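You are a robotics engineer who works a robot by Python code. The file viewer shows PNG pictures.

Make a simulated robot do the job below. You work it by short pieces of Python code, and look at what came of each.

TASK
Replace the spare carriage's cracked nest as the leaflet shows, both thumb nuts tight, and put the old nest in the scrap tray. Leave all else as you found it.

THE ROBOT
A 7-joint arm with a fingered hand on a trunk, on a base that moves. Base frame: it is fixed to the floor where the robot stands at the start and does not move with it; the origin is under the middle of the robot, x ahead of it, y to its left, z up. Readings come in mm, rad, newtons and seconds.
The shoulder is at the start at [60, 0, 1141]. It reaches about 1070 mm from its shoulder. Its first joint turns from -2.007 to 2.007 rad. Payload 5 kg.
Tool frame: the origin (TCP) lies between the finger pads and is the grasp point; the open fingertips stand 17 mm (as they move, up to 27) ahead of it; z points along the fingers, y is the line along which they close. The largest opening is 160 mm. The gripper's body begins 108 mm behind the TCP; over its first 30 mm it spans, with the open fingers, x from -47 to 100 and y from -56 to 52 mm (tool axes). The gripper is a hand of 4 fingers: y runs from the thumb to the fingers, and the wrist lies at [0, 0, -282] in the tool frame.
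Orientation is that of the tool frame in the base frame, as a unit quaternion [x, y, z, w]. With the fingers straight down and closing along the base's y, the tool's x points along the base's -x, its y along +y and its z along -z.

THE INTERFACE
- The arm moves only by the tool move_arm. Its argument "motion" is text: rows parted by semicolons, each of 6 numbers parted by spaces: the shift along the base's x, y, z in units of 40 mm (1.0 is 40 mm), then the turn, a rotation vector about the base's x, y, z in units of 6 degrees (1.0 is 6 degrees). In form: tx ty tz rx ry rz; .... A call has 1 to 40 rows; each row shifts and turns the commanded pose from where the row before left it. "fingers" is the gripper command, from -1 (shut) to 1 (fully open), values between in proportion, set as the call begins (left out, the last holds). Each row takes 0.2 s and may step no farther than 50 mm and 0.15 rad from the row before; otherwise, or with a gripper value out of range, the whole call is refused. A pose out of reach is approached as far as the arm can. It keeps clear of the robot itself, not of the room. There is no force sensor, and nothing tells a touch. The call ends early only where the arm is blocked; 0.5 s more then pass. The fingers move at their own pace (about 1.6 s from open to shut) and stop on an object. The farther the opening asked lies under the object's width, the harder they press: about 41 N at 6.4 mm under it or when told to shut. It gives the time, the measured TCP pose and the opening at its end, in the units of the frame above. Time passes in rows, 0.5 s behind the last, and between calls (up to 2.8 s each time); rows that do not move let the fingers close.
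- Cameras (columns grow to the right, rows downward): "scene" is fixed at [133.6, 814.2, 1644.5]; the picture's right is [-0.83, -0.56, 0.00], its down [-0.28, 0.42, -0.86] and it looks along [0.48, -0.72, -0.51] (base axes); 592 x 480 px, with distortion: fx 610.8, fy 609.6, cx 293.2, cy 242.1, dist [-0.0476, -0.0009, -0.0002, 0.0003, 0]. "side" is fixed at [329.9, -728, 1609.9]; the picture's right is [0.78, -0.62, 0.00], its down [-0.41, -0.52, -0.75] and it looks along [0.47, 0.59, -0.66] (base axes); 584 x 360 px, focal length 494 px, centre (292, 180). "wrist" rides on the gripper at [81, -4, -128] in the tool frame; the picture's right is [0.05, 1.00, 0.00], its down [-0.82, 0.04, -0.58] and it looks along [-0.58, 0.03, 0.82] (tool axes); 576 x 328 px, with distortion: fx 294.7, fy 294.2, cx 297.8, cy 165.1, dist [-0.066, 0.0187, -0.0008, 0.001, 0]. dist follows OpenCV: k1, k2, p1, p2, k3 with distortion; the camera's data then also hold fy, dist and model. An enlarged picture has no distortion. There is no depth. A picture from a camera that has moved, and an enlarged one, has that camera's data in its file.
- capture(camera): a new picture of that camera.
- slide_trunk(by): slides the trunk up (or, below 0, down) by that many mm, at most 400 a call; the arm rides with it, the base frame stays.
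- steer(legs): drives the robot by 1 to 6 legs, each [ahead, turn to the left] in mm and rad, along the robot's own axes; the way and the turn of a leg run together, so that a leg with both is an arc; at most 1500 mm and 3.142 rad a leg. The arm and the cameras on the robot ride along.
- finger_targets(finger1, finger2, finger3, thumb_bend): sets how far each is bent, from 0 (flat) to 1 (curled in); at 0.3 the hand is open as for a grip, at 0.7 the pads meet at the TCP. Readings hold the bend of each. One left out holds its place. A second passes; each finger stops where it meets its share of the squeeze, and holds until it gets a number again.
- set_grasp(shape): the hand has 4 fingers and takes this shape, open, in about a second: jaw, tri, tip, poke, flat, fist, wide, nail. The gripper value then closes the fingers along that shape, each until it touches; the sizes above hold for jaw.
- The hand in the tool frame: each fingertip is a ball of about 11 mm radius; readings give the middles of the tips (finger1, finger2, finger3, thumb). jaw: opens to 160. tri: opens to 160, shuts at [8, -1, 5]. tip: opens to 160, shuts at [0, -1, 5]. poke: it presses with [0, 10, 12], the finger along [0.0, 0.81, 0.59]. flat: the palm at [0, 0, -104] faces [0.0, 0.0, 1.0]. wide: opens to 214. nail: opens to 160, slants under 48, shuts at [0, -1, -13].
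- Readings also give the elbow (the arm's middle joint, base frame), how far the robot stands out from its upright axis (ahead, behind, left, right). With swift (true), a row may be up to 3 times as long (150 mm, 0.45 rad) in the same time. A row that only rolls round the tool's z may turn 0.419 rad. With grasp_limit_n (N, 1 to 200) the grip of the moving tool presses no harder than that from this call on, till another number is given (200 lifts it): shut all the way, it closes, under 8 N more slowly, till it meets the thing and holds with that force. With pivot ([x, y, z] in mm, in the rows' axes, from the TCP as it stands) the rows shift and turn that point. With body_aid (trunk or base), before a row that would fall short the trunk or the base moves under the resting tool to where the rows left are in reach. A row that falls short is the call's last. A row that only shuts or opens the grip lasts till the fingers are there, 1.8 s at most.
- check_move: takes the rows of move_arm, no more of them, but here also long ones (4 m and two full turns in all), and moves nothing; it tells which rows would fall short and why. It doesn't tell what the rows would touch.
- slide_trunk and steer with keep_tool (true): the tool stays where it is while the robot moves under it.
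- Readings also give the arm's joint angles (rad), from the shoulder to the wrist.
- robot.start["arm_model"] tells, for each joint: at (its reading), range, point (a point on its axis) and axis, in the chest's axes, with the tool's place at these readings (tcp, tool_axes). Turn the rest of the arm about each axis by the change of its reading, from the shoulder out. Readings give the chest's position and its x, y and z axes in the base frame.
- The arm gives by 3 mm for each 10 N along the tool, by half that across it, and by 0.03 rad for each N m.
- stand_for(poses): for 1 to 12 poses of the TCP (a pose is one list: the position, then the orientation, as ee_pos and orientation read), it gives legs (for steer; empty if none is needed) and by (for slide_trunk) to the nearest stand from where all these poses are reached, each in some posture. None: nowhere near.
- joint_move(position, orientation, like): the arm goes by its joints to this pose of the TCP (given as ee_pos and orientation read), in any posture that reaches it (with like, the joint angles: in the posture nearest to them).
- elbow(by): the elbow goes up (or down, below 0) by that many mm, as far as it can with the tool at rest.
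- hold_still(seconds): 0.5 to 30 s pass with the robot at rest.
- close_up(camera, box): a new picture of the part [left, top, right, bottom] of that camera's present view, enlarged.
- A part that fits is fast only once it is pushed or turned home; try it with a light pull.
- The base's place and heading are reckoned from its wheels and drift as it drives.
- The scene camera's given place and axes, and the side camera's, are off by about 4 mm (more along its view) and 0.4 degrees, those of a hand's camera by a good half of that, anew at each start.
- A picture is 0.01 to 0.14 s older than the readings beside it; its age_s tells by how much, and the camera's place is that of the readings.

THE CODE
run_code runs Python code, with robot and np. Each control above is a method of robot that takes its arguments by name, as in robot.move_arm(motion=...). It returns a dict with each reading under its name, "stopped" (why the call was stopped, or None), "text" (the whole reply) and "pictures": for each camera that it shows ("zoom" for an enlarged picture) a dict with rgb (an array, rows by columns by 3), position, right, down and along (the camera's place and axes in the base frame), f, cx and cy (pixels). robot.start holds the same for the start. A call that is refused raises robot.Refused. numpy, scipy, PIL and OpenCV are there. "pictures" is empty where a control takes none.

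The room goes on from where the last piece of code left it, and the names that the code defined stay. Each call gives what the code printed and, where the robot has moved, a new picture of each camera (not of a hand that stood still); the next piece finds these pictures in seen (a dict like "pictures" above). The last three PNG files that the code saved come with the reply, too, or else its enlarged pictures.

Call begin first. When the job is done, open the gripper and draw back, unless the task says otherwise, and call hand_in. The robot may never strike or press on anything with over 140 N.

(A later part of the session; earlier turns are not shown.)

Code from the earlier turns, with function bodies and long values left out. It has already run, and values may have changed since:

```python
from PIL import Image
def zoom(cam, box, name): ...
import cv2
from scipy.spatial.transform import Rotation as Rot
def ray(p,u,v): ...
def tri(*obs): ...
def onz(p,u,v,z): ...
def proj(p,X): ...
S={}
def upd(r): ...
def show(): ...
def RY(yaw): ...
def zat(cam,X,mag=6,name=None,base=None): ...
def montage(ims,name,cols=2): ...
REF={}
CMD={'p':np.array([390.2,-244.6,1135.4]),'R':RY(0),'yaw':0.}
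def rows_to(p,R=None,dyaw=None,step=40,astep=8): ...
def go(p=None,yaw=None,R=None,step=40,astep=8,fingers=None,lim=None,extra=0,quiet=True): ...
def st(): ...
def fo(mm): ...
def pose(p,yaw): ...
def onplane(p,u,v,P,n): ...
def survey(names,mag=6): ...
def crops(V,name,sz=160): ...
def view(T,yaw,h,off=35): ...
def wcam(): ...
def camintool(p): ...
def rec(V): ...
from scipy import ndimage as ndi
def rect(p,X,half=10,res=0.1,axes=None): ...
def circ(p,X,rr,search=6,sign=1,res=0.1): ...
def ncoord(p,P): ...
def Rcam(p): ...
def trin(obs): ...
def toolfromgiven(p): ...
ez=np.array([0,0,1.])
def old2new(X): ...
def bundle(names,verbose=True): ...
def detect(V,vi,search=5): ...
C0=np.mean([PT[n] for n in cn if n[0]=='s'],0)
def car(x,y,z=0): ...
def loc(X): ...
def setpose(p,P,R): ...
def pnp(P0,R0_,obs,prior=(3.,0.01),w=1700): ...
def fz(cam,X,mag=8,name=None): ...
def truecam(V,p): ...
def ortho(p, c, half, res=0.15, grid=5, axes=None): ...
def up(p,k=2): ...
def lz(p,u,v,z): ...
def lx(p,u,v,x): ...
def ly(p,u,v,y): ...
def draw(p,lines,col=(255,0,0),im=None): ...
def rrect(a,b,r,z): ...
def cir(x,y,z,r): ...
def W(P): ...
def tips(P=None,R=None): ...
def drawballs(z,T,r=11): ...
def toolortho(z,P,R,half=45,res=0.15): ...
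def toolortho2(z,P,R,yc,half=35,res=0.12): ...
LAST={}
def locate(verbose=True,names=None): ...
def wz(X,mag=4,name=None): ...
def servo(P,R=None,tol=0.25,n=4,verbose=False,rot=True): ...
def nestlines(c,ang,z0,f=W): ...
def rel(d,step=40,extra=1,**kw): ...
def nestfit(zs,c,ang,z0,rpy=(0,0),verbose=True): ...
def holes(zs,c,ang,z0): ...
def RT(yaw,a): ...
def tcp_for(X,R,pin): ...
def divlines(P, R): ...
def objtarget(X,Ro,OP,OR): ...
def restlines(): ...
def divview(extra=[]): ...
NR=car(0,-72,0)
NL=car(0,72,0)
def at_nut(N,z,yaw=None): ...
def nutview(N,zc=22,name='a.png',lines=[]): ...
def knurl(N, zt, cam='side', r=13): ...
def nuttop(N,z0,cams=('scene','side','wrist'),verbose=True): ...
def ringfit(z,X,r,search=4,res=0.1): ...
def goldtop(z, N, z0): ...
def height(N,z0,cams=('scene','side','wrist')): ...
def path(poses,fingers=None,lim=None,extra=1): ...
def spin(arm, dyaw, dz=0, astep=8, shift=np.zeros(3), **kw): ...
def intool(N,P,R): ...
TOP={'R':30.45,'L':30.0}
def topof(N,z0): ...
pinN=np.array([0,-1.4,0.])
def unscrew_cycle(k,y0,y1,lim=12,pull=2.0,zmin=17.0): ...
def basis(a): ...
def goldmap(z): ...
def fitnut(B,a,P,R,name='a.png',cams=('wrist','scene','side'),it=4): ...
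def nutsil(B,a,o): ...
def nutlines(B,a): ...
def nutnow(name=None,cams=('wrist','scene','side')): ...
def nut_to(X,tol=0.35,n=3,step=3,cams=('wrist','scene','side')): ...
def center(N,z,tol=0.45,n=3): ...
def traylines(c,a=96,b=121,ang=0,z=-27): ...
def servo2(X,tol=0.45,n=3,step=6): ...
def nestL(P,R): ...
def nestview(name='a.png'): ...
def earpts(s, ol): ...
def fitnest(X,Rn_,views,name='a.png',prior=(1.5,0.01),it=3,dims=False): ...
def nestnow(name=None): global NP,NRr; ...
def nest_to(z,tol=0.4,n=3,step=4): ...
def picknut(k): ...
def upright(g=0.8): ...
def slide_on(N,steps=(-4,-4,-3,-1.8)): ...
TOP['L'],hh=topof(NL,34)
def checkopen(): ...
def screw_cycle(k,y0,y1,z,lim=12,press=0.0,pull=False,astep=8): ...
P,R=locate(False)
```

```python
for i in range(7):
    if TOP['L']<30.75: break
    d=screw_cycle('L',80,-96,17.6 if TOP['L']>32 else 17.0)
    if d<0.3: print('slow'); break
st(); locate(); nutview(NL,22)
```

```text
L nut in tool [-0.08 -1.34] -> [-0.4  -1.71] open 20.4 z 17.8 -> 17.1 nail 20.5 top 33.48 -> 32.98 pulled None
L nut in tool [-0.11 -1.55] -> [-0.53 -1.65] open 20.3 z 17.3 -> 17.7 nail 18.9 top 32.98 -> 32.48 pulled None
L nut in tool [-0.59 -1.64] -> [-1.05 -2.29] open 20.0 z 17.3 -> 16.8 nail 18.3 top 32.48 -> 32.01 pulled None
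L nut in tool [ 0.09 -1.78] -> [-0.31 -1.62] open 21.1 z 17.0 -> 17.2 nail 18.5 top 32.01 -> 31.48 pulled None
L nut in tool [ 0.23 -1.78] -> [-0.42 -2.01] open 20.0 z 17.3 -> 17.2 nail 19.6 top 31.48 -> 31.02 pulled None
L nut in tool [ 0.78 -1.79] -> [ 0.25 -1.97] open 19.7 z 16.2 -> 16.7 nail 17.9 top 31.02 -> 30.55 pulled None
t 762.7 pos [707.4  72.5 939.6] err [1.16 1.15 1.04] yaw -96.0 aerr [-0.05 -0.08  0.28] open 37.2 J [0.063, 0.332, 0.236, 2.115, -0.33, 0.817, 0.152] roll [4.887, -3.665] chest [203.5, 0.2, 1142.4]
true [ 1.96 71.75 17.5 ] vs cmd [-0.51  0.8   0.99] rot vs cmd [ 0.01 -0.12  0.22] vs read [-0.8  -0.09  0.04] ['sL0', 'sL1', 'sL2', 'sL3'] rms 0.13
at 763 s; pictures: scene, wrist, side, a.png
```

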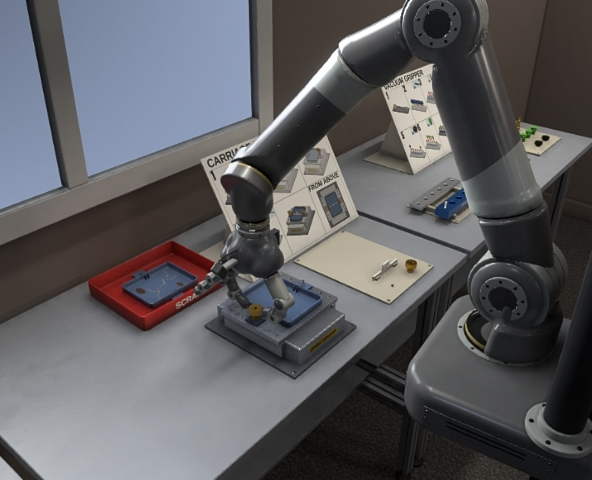

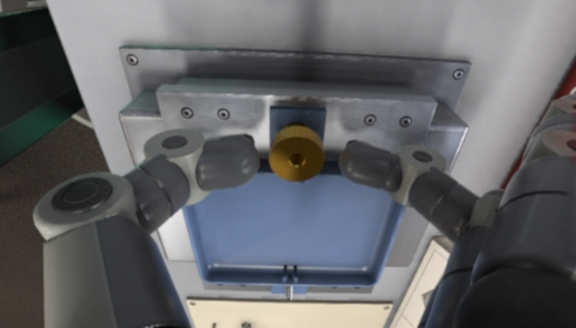

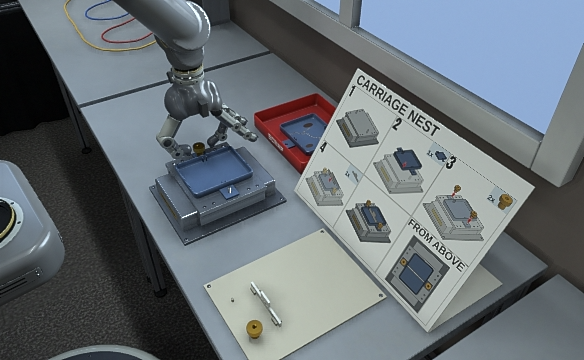

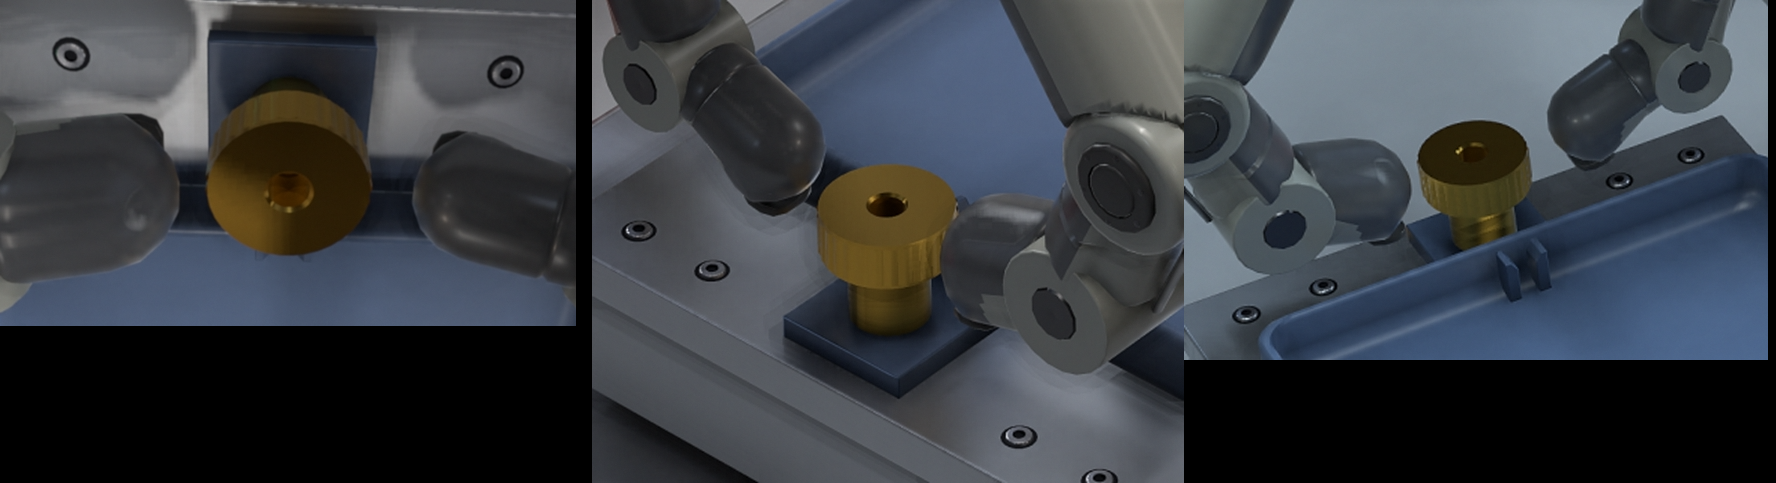

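```python
d=screw_cycle('L',80,-96,16.8)
def strip(N,zt):
    z=wz(N+ez*(zt-5),5); d=z['position']-N; a0=np.arctan2(d[1],d[0])
    a=a0+np.radians(np.linspace(-50,50,501)); A_,Z_=np.meshgrid(a,np.linspace(zt+0.6,zt-8,44))
    Pn=N+np.stack([12.9*np.cos(A_),12.9*np.sin(A_),Z_],-1); uv=proj(z,Pn.reshape(-1,3)).reshape(44,501,2).astype(np.float32)
    im=cv2.remap(z['rgb'],uv[...,0],uv[...,1],cv2.INTER_CUBIC)
    g=np.log(im.astype(float)+10)
    # serrated top edge: height of the edge against the angle
    top=g[:16].sum(2).sum(0); top=top-ndi.gaussian_filter1d(top,40)
    e=np.abs(ndi.gaussian_filter1d(g[14:].mean(0),2,axis=0,order=1)).sum(1); e=np.sqrt(e); e-=ndi.gaussian_filter1d(e,40)
    w=np.hanning(501)
    ph=[np.degrees(np.angle((s*w*np.exp(1j*30*a)).sum()))/30 for s in (top,e)]
    return im,ph,np.degrees(a0)
def tighten(k,y0,y1,z,lim=200,step=4,name='a.png',op=36):
    N=NR if k=='R' else NL
    checkopen(); P,R=locate(False)
    if abs(y0-CMD['yaw'])>1:
        if P[2]-C0[2]<23.5: go(CMD['p']+ez*(24.5-(P[2]-C0[2])),step=4,extra=0)
        spin(CMD['R'].apply(-pinN),y0-CMD['yaw'],astep=12)
    center(N,19,n=1); P,R,e=center(N,z,tol=0.35)
    im,ph0,_=strip(N,30); ims=[im]; tot=np.zeros(2); ph=np.array(ph0)
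    go(fingers=-1,lim=lim,extra=6); P,R=locate(False); print('grip',S['opening'],S['fingertips'][1],S['fingertips'][3],intool(N,P,R),'z %.1f'%(P[2]-C0[2]))
    n=int(round(abs(y1-y0)/step)); out=[]
    for i in range(n+2):
        if 0<i<=n: spin(P-N,(y1-y0)/n,astep=2,extra=1)
        if i==n+1: go(fingers=fo(op),extra=5)
        P,R=locate(False); im,p2,a0=strip(N,30); ims.append(im)
        dd=(np.array(p2)-ph+7)%12-7; tot+=dd; ph=np.array(p2)
        ty=R.apply([0,1,0]); out.append('%.0f: %.1f/%.1f (x %.1f)'%(CMD['yaw'],tot[0],tot[1],intool(N,P,R)[0]))
    print(' | '.join(out))
    Image.fromarray(np.clip(cv2.resize(np.vstack(ims),None,fx=1.8,fy=1.5)*1.7,0,255).astype(np.uint8)).save(name)
    print('top',topof(N,30))
tighten('L',-60,-100,15.8)
```

```text
L nut in tool [ 0.53 -1.69] -> [ 0.08 -1.85] open 19.1 z 15.2 -> 15.2 nail 17.2 top 30.55 -> 30.10 pulled None
grip 18.2 [0.0, 17.4, -12.9] [0.3, -23.4, -14.5] [ 0.57 -1.48] z 14.7
-60: 0.3/-5.2 (x 0.6) | -64: -2.9/-6.9 (x 0.6) | -68: -7.3/-11.0 (x 0.4) | -72: -10.6/-11.7 (x 0.5) | -76: -14.3/-17.1 (x 0.5) | -80: -18.4/-22.9 (x 0.5) | -84: -22.1/-26.9 (x 0.5) | -88: -26.6/-31.5 (x 0.4) | -92: -30.3/-35.3 (x 0.5) | -96: -34.0/-36.4 (x 0.5) | -100: -37.9/-34.9 (x 0.4) | -100: -37.9/-35.0 (x 0.1)
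top (30.025000000000002, {'scene': (30.05, 19), 'side': (29.8, 19)})
at 796 s; pictures: scene, wrist, side, a.png
```

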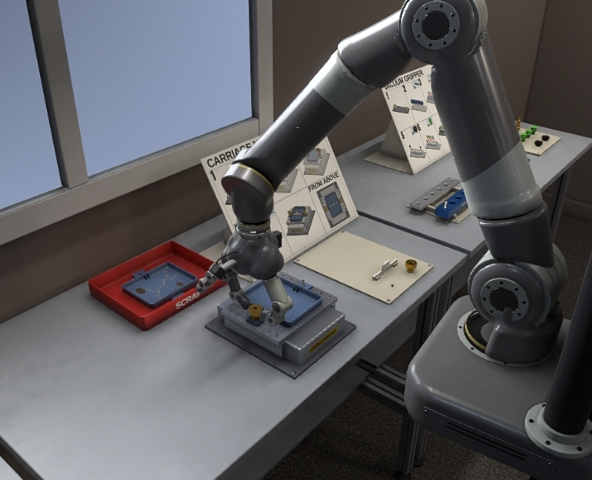

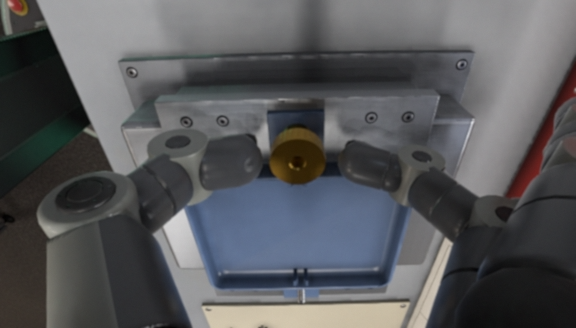

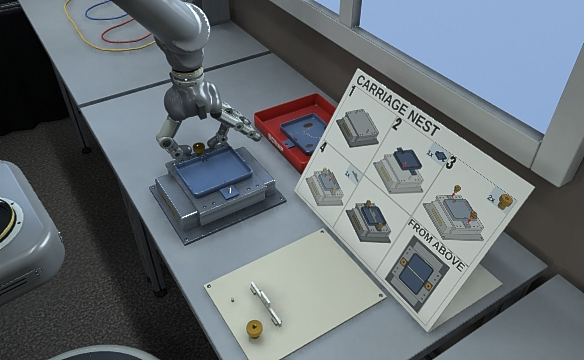

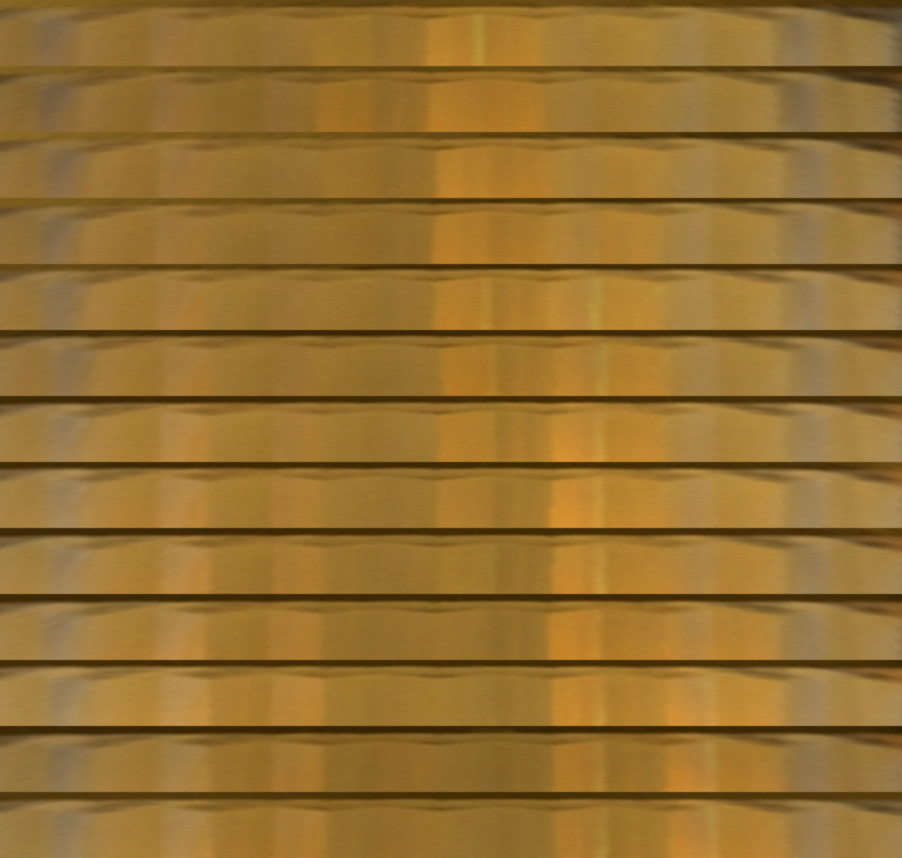

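```python
tighten('L',-60,-100,15.8)
```

```text
grip 19.1 [0.2, 18.3, -12.7] [0.1, -22.5, -15.1] [ 0.05 -1.45] z 14.9
-60: -7.0/-0.3 (x 0.1) | -64: -10.6/-3.0 (x 0.0) | -68: -15.1/-6.6 (x -0.1) | -72: -18.3/-6.4 (x -0.1) | -76: -21.8/-10.9 (x -0.0) | -80: -25.9/-17.0 (x -0.1) | -84: -29.6/-21.6 (x -0.0) | -88: -33.3/-17.0 (x -0.2) | -92: -37.6/-22.7 (x -0.3) | -96: -41.4/-25.1 (x -0.2) | -100: -45.7/-30.1 (x -0.2) | -100: -44.5/-27.5 (x -0.3)
top (29.950000000000003, {'scene': (30.0, 19), 'side': (29.7, 19)})
at 824 s; pictures: scene, wrist, side, a.png
```

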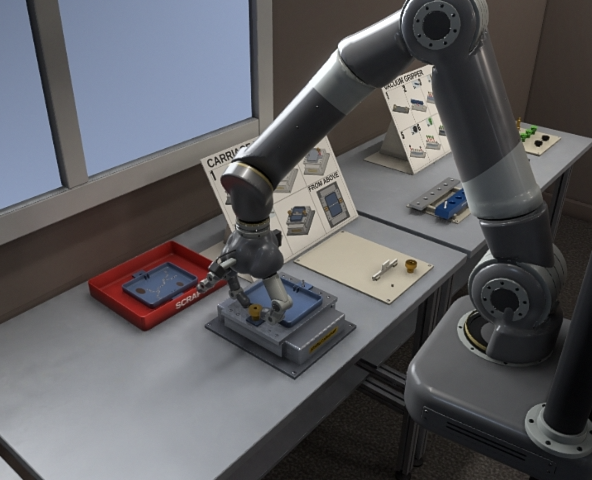

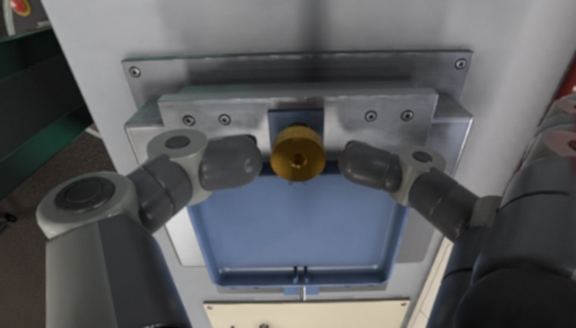

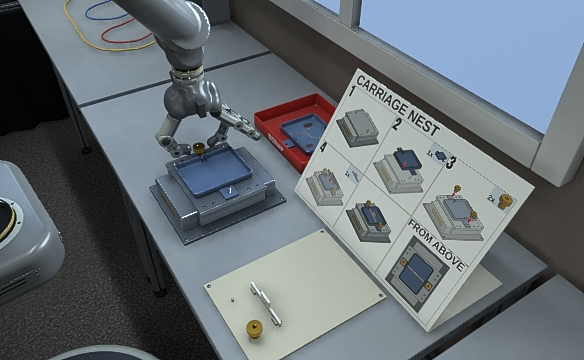

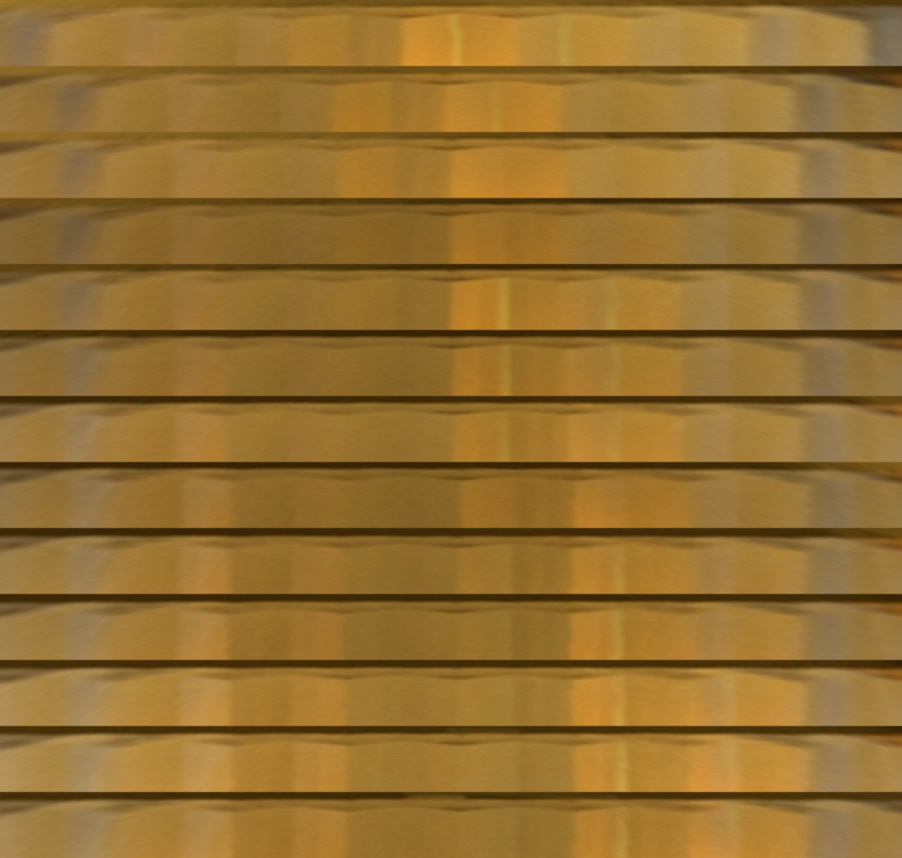

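```python
tighten('L',-60,-100,15.8)
```

```text
grip 19.6 [-0.4, 19.2, -13.5] [0.5, -23.7, -14.7] [ 1.11 -1.14] z 14.5
-60: 1.3/1.3 (x 1.1) | -64: -0.2/-0.7 (x 0.9) | -68: -2.9/-3.1 (x 0.9) | -72: -6.4/-5.5 (x 0.7) | -76: -7.0/-6.3 (x 0.5) | -80: -10.9/-11.2 (x 0.3) | -84: -13.8/-13.3 (x 0.5) | -88: -18.3/-17.7 (x 0.5) | -92: -22.3/-21.5 (x 0.4) | -96: -26.1/-25.6 (x 0.3) | -100: -29.9/-29.4 (x 0.4) | -100: -30.4/-29.5 (x -0.4)
top (29.950000000000003, {'scene': (30.0, 19), 'side': (29.7, 19)})
at 843 s; pictures: scene, wrist, side, a.png
```

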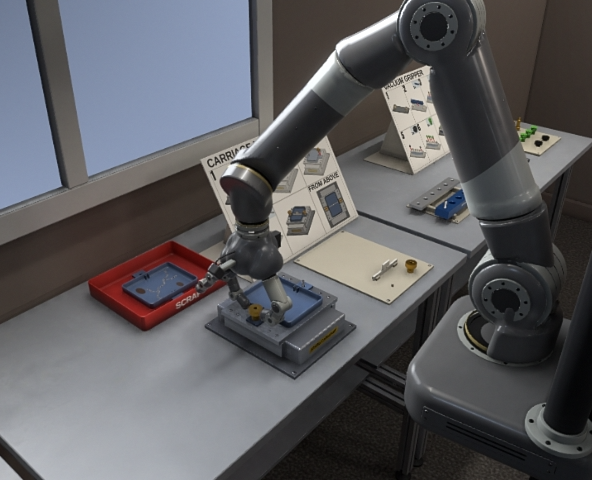

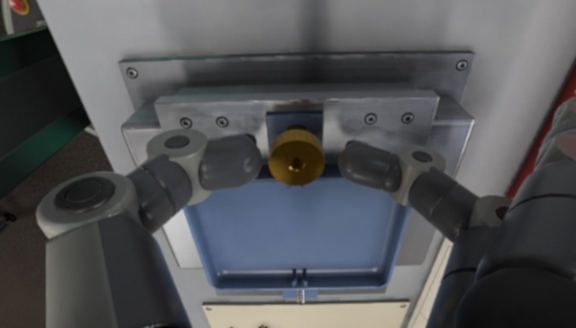

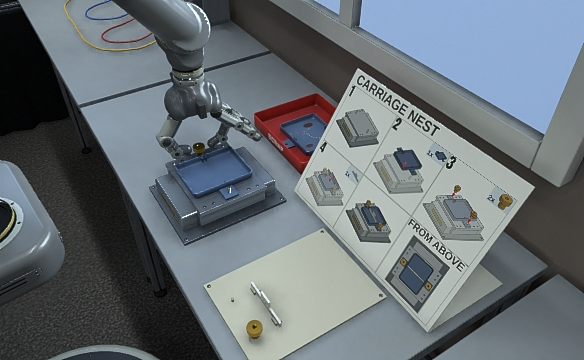

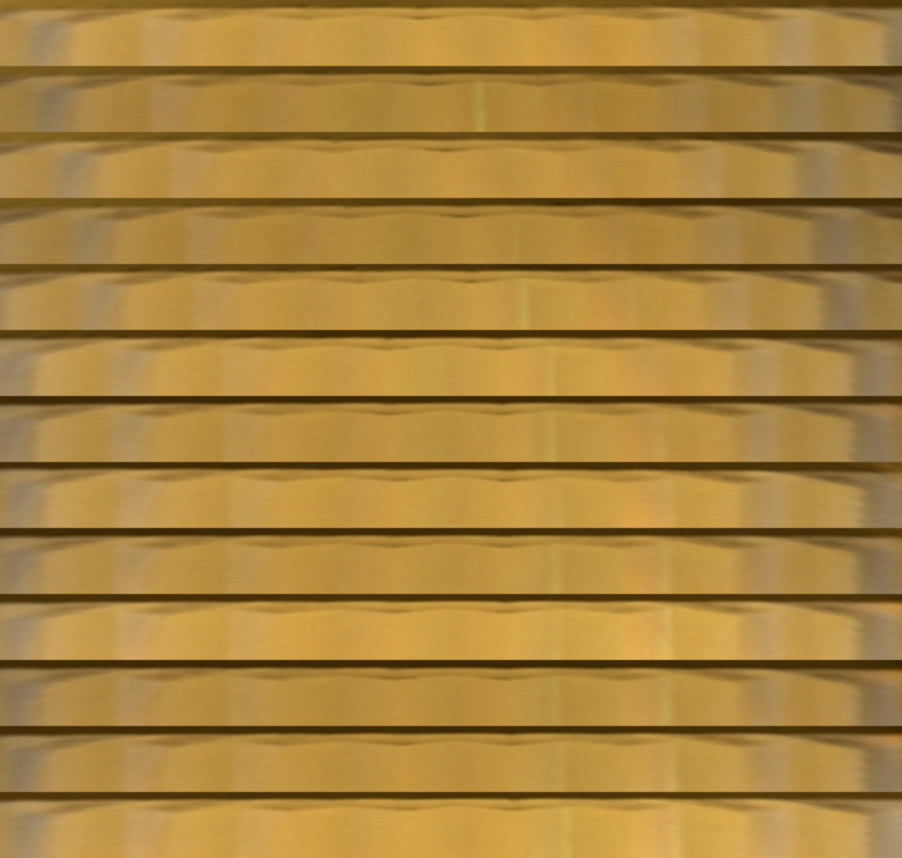

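```python
tighten('L',-60,-100,15.8)
```

```text
grip 18.3 [0.6, 17.8, -13.2] [0.0, -24.2, -14.9] [ 0.69 -1.71] z 15.6
-60: -0.5/-0.8 (x 0.7) | -64: -0.7/-0.3 (x 0.6) | -68: -2.2/-1.7 (x 0.1) | -72: -4.6/-4.3 (x 0.1) | -76: -8.0/-7.4 (x 0.1) | -80: -11.6/-10.6 (x 0.1) | -84: -15.9/-14.8 (x -0.0) | -88: -19.7/-19.0 (x 0.1) | -92: -23.5/-21.8 (x -0.1) | -96: -26.6/-24.9 (x -0.0) | -100: -30.4/-29.0 (x -0.1) | -100: -31.0/-29.6 (x -0.2)
top (29.9, {'scene': (29.95, 19), 'side': (29.65, 19)})
at 864 s; pictures: scene, wrist, side, a.png
```

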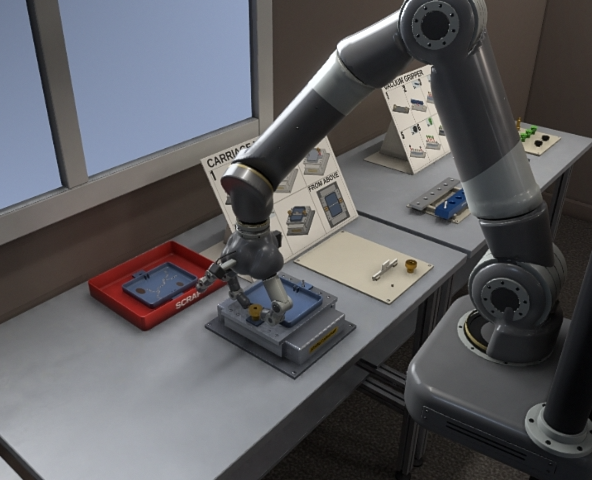

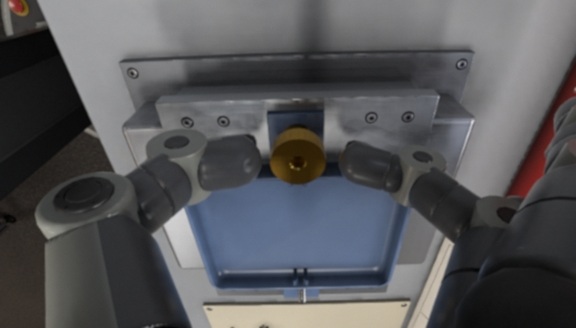

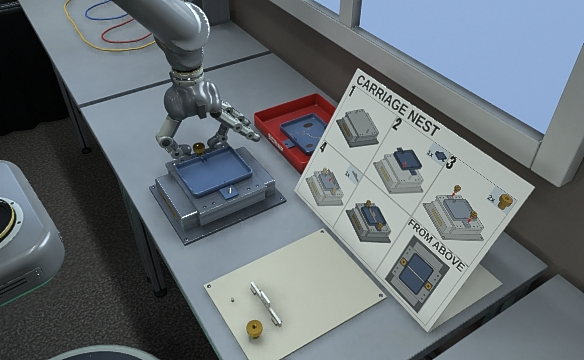

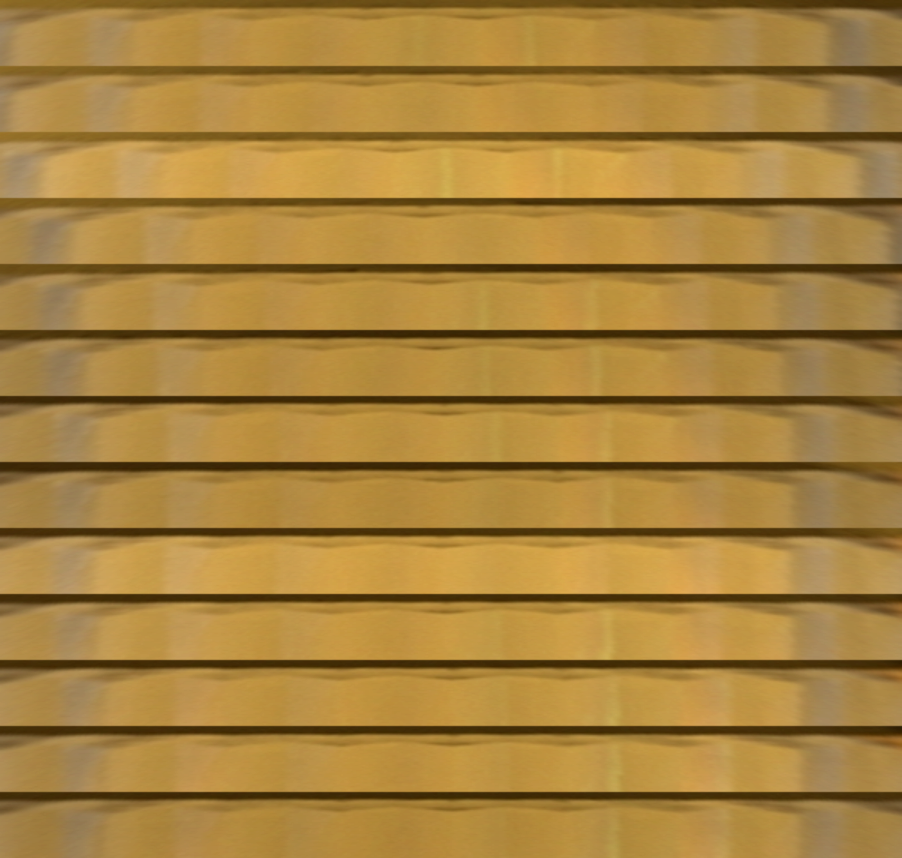

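```python
P,R=locate(False); CMD['p']=P.copy()
rel([0,0,20],step=5); rel([0,0,70],step=20)
REFX=dict(nutL=[711.3,74.8,938],nutR=[696,-68.6,938])
def edgeh(z,N,z0=30):
    o=z['position']; d=(N-o)[:2]; a0=np.arctan2(d[1],d[0]); hs=np.arange(z0-2,z0+2,0.02); out=[]
    im=z['rgb'].astype(np.float32); g=im[...,2]
    for a in a0+np.radians(np.arange(-48,48,1.)):
        Pn=N+np.array([12.85*np.cos(a),12.85*np.sin(a),0])+hs[:,None]*ez
        uv=proj(z,Pn); v=ndi.map_coordinates(g,[uv[:,1],uv[:,0]],order=1)
        lo,hi=v[20:50].mean(),v[-50:-20].mean()
        if hi-lo>25: out.append(hs[50]+0.02*np.clip((hi-v[50:-50])/(hi-lo),-0.3,1.3).sum())
    return round(float(np.median(out)),3),len(out)
def cmpref(k):
    N=NR if k=='R' else NL; ims=[]
    for cam in ('scene','side'):
        r=REF['nut'+k,cam]; z=fz(cam,N+ez*16,8)
        print(k,cam,'start',edgeh(r,N),'now',edgeh(z,N),edgeh(fz(cam,N+ez*16,8),N))
        for q in (r,z):
            u,v=proj(q,N+ez*17)[0]; ims.append(cv2.resize(cv2.getRectSubPix(q['rgb'],(180,180),(float(u),float(v))),None,fx=2.4,fy=2.4,interpolation=cv2.INTER_CUBIC))
    montage(ims,'a.png',4)
cmpref('L')
```

```text
L scene start (30.079, 86) now (30.002, 83) (30.0, 83)
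L side start (30.072, 96) now (29.96, 96) (29.96, 96)
at 866 s; pictures: scene, wrist, side, a.png
```

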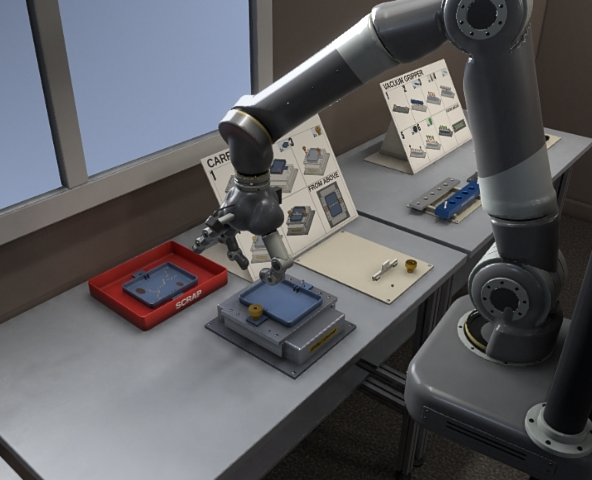

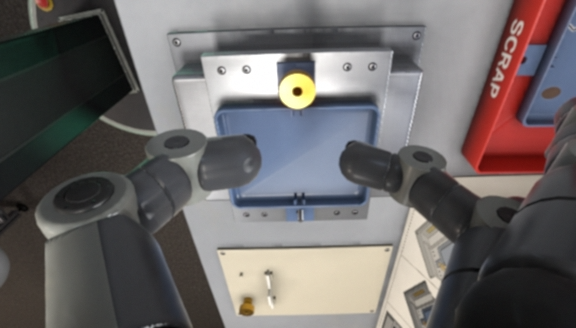

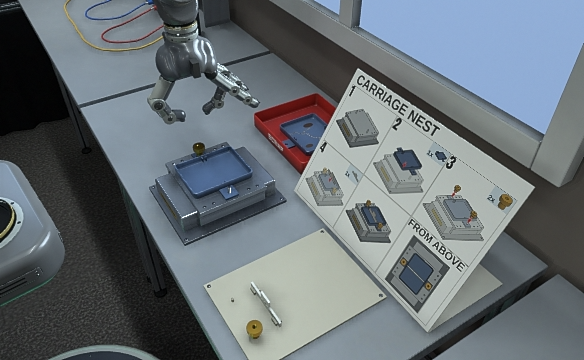

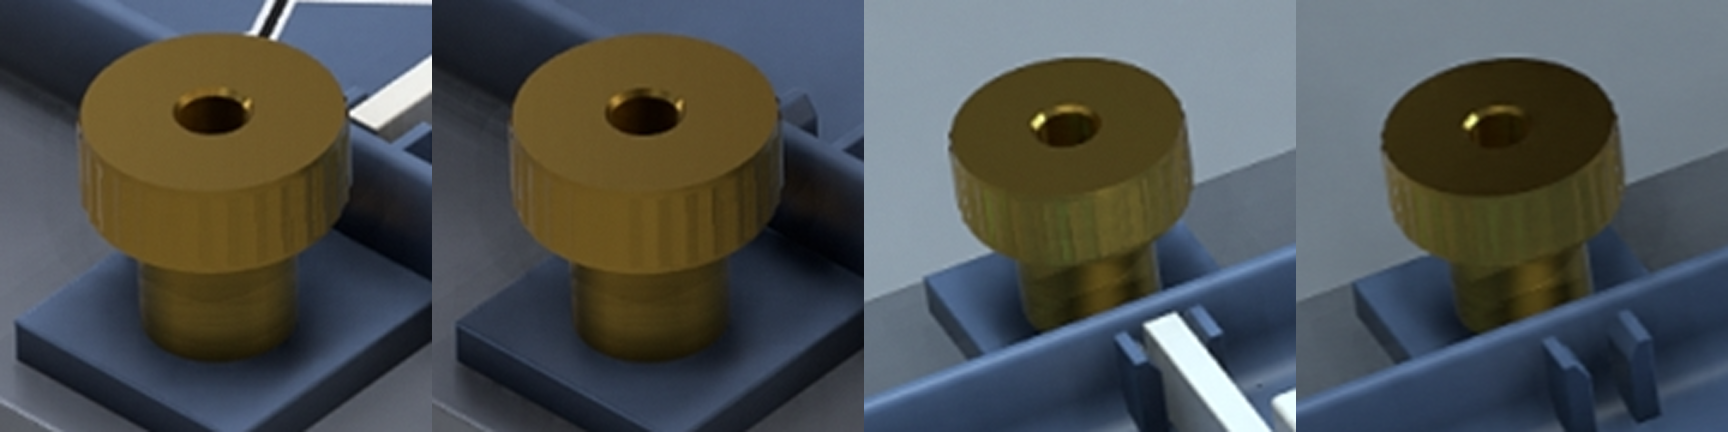

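```python
go(car(-30,-120,90),yaw=-186,step=25)
go(car(-101.4,-350,30),yaw=-276,step=20,fingers=fo(38),lim=12,extra=3,quiet=False); show()
picknut('R')
```

```text
t 872.0 pos [ 559.  -336.7  950.9] err [-0.49 -0.07 -1.15] yaw -276.0 aerr [0.22 0.07 0.2 ] open 38.3 J [0.45, 0.34, -0.466, 2.094, -0.014, 0.876, 1.974] roll [2.967, -5.76] chest [205.7, 0.2, 1141.2]
t 872.0 pos [ 559.  -336.7  950.9] q [-0.669, 0.743, 0.002, -0.001] open 38.3 tips [[29.7, 123.9, -15.0], [-0.4, 30.1, -12.7], [-29.5, 122.9, -13.2], [0.5, -31.6, -14.4]] bend [0.02, 0.65, 0.02, 0.5] J [0.45, 0.34, -0.466, 2.094, -0.014, 0.876, 1.974]
nut bottom [ -99.42 -350.51  -56.01] tilt deg [0.23 0.58] pts [45, 50, 62] rms 0.23 | in tool [ 0.1  -2.82 44.84] [-0.54  0.02]
err [-0.53  0.33  0.18]
t 879.2 pos [ 560.6 -336.5  875.1] q [-0.669, 0.743, 0.002, -0.001] open 20.4 tips [[30.9, 99.8, 2.4], [1.4, 18.4, -12.7], [-29.9, 100.0, 3.1], [1.0, -24.5, -14.7]] bend [0.23, 0.71, 0.22, 0.54] J [0.51, 0.497, -0.401, 2.124, 0.164, 0.675, 1.929]
nut bottom [ -99.29 -350.31  -55.96] tilt deg [0.46 0.2 ] pts [33, 42, 34] rms 0.15 | in tool [-0.25 -1.13  8.26] [-0.11 -0.26]
nut bottom [ -99.24 -350.13  -51.46] tilt deg [ 0.44 -0.84] pts [33, 42, 33] rms 0.19 | in tool [-0.74 -1.22  8.45] [ 0.87 -0.26]
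nut bottom [ -99.08 -351.59  -39.08] tilt deg [0.16 0.35] pts [33, 42, 34] rms 0.15 | in tool [-0.14 -1.32  8.17] [-0.24  0.03]
at 882 s; pictures: scene, wrist, side, a.png
```

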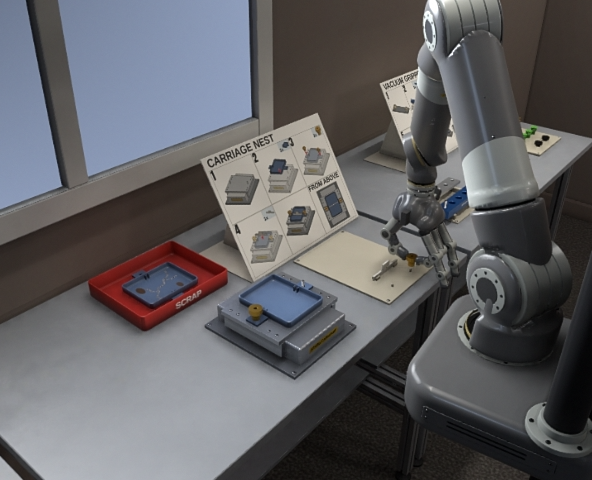

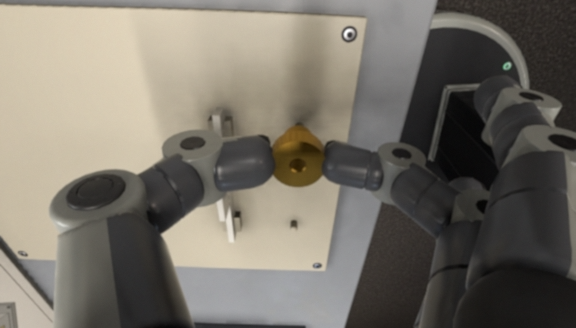

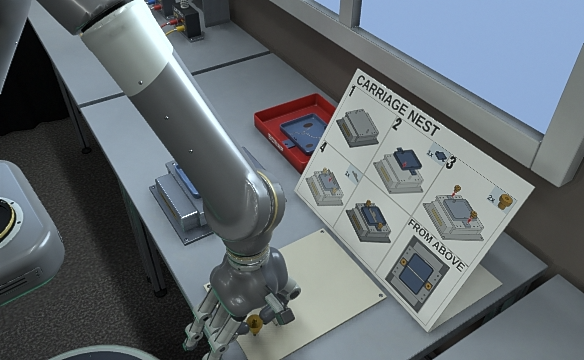

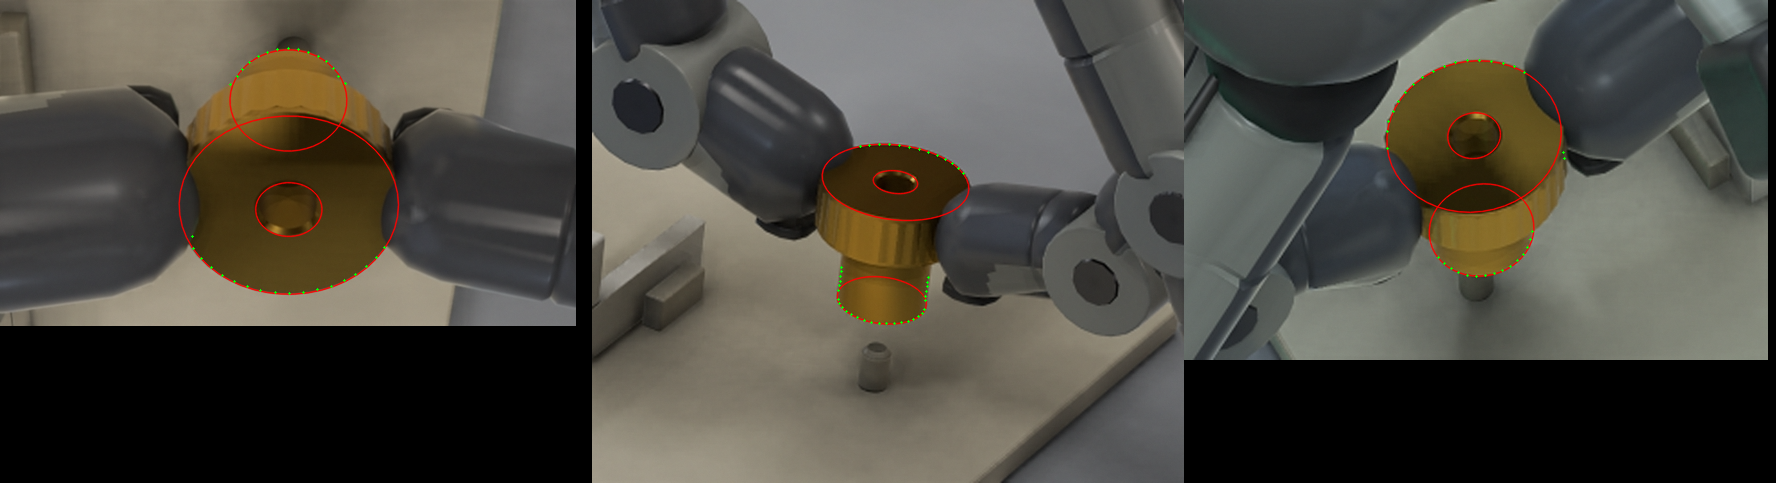

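```python
rel([0,0,100],step=15); P,R=locate(False); CMD['p']=P.copy()
go(car(-60,-200,75),yaw=-186,step=20)
go(car(0,-72,70),yaw=-96,step=20,extra=1,quiet=False)
B,a,e=nut_to(NR+ez*34,n=1,step=8)
B,a,e=nut_to(NR+ez*22,tol=0.35)
B,a=nutnow('a.png')
```

```text
t 889.9 pos [689.4 -67.1 991.6] err [ 0.36  3.48 -0.45] yaw -96.0 aerr [-0.05 -0.1   0.25] open 19.6 J [0.243, 0.195, 0.075, 2.128, -0.274, 0.955, -0.293] roll [3.491, -2.793] chest [204.2, 1.0, 1140.7]
nut bottom [ -3.13 -69.11  61.06] tilt deg [1.61 0.39] pts [22, 37, 28] rms 0.18 | in tool [-0.24 -2.04  8.43] [0.42 1.7 ]
nut bottom [  0.88 -72.96  33.93] tilt deg [3.24 1.59] pts [29, 31, 30] rms 0.21 | in tool [-0.57 -2.65  8.43] [1.66 3.25]
nut bottom [  0.75 -72.96  33.91] tilt deg [3.73 1.41] pts [29, 32, 30] rms 0.21 | in tool [-0.56 -2.78  8.45] [1.48 3.75]
nut bottom [ -0.5  -71.24  22.52] tilt deg [1.45 0.74] pts [28, 35, 36] rms 0.16 | in tool [-0.39 -2.03  8.39] [0.88 1.52]
nut bottom [  0.23 -71.6   21.89] tilt deg [0.66 0.54] pts [29, 35, 34] rms 0.18 | in tool [-0.2  -1.95  8.29] [0.68 0.87]
nut bottom [  0.45 -71.78  21.79] tilt deg [0.23 0.36] pts [29, 35, 34] rms 0.13 | in tool [-0.26 -1.78  8.39] [0.5  0.45]
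nut bottom [  0.55 -71.77  21.81] tilt deg [0.03 0.35] pts [29, 35, 36] rms 0.13 | in tool [-0.24 -1.67  8.37] [0.49 0.25]
at 893 s; pictures: scene, wrist, side, a.png
```

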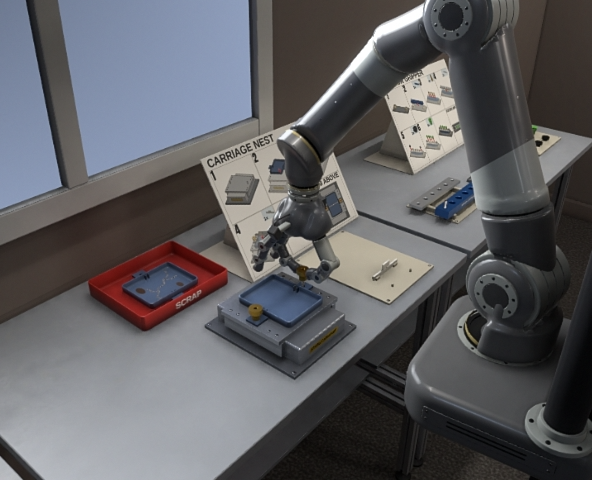

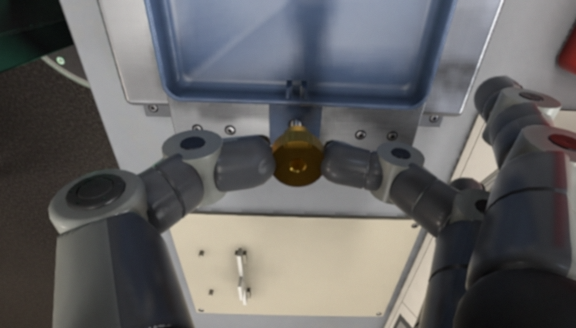

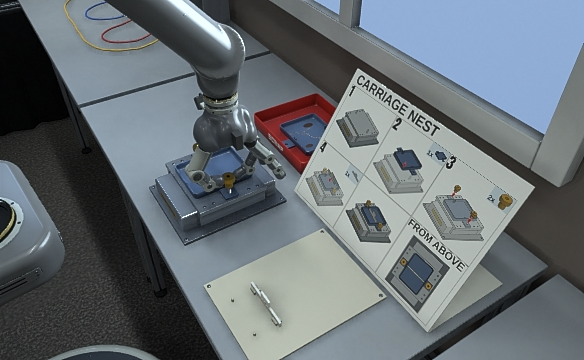

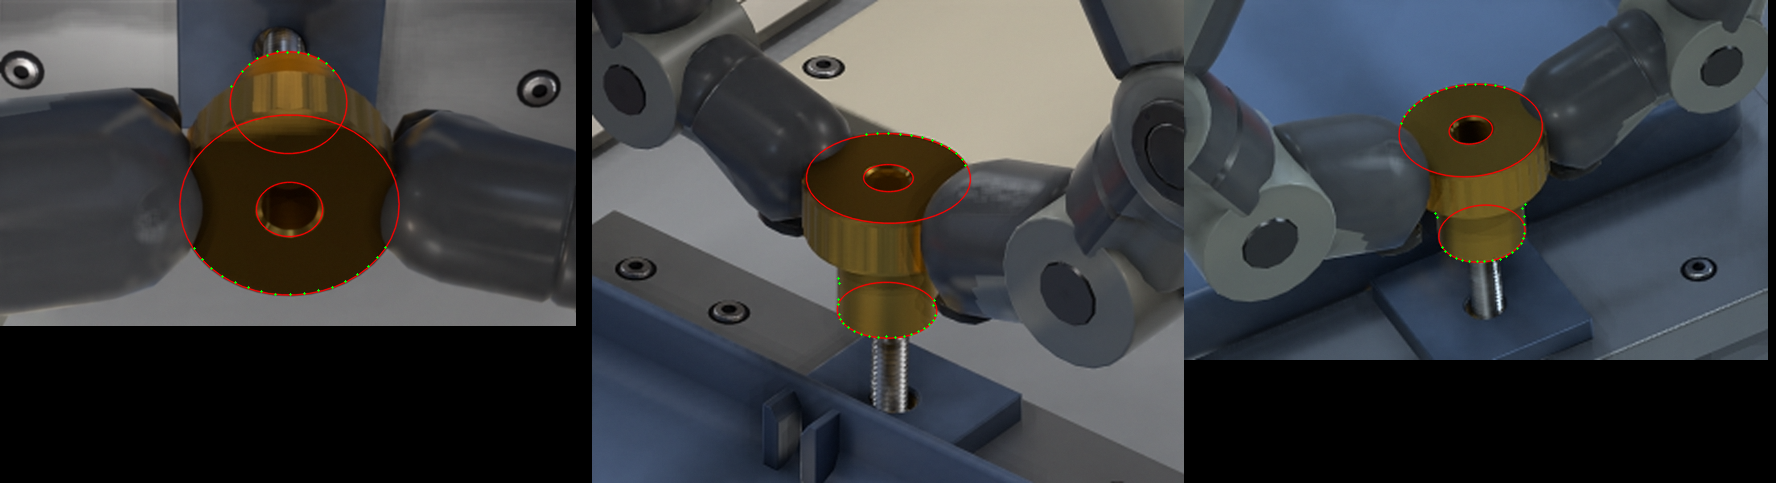

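```python
B,a=slide_on(NR,steps=(-4,-4,-3))
rel([0,0,-(loc(B)[2]-9.0)],step=1.0); B,a=nutnow('b.png'); print(loc(LAST['P']))
if loc(B)[2]<10:
    go(fingers=fo(38),extra=5); show()
    TOP['R'],hh=topof(NR,34); print(TOP['R'],hh)
    screw_cycle('R',-96,-276,19.0,press=0.7,pull=True)
    locate(); nutview(NR,24)
```

```text
nut bottom [  0.5  -71.76  21.79] tilt deg [0.11 0.28] pts [30, 34, 35] rms 0.14 | in tool [-0.23 -1.73  8.39] [0.43 0.33]
nut bottom [  0.08 -71.95  17.74] tilt deg [0.09 0.24] pts [29, 32, 32] rms 0.17 | in tool [-0.35 -1.76  8.51] [0.31 0.21]
nut bottom [  0.47 -72.06  13.92] tilt deg [ 0.6  -1.08] pts [32, 36, 39] rms 0.20 | in tool [ 0.05 -1.98  8.65] [-0.97  0.7 ]
nut bottom [ -0.52 -71.92  10.74] tilt deg [ 0.22 -0.35] pts [32, 33, 36] rms 0.18 | in tool [-0.04 -1.84  8.39] [-0.28  0.34]
nut bottom [ -0.09 -72.04   8.87] tilt deg [ 0.05 -0.58] pts [30, 34, 36] rms 0.23 | in tool [-0.34 -1.65  8.97] [-0.43  0.11]
[  1.55 -71.74  17.85]
t 900.0 pos [690.6 -70.3 939.2] q [0.744, 0.668, 0.001, -0.001] open 38.3 tips [[30.1, 124.7, -14.8], [-0.7, 28.8, -11.0], [-29.9, 125.2, -15.1], [-0.1, -31.5, -13.5]] bend [0.01, 0.65, 0.01, 0.5] J [0.241, 0.295, 0.068, 2.157, -0.237, 0.798, -0.243]
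34.00000000000001 {'scene': (33.95, 19), 'side': (33.85, 19)}
R nut in tool [-0.22 -2.01] -> [-0.76 -2.15] open 20.1 z 19.0 -> 17.4 nail 20.9 top 34.00 -> 33.50 pulled 33.475
true [ -2.24 -73.92  18.32] vs cmd [-0.43 -1.67 -0.74] rot vs cmd [-0.19  0.19  0.13] vs read [ 0.92  0.94 -0.24] ['sR0', 'sR1', 'sR2', 'sR3'] rms 0.12
at 912 s; pictures: scene, wrist, side, b.png, a.png
```

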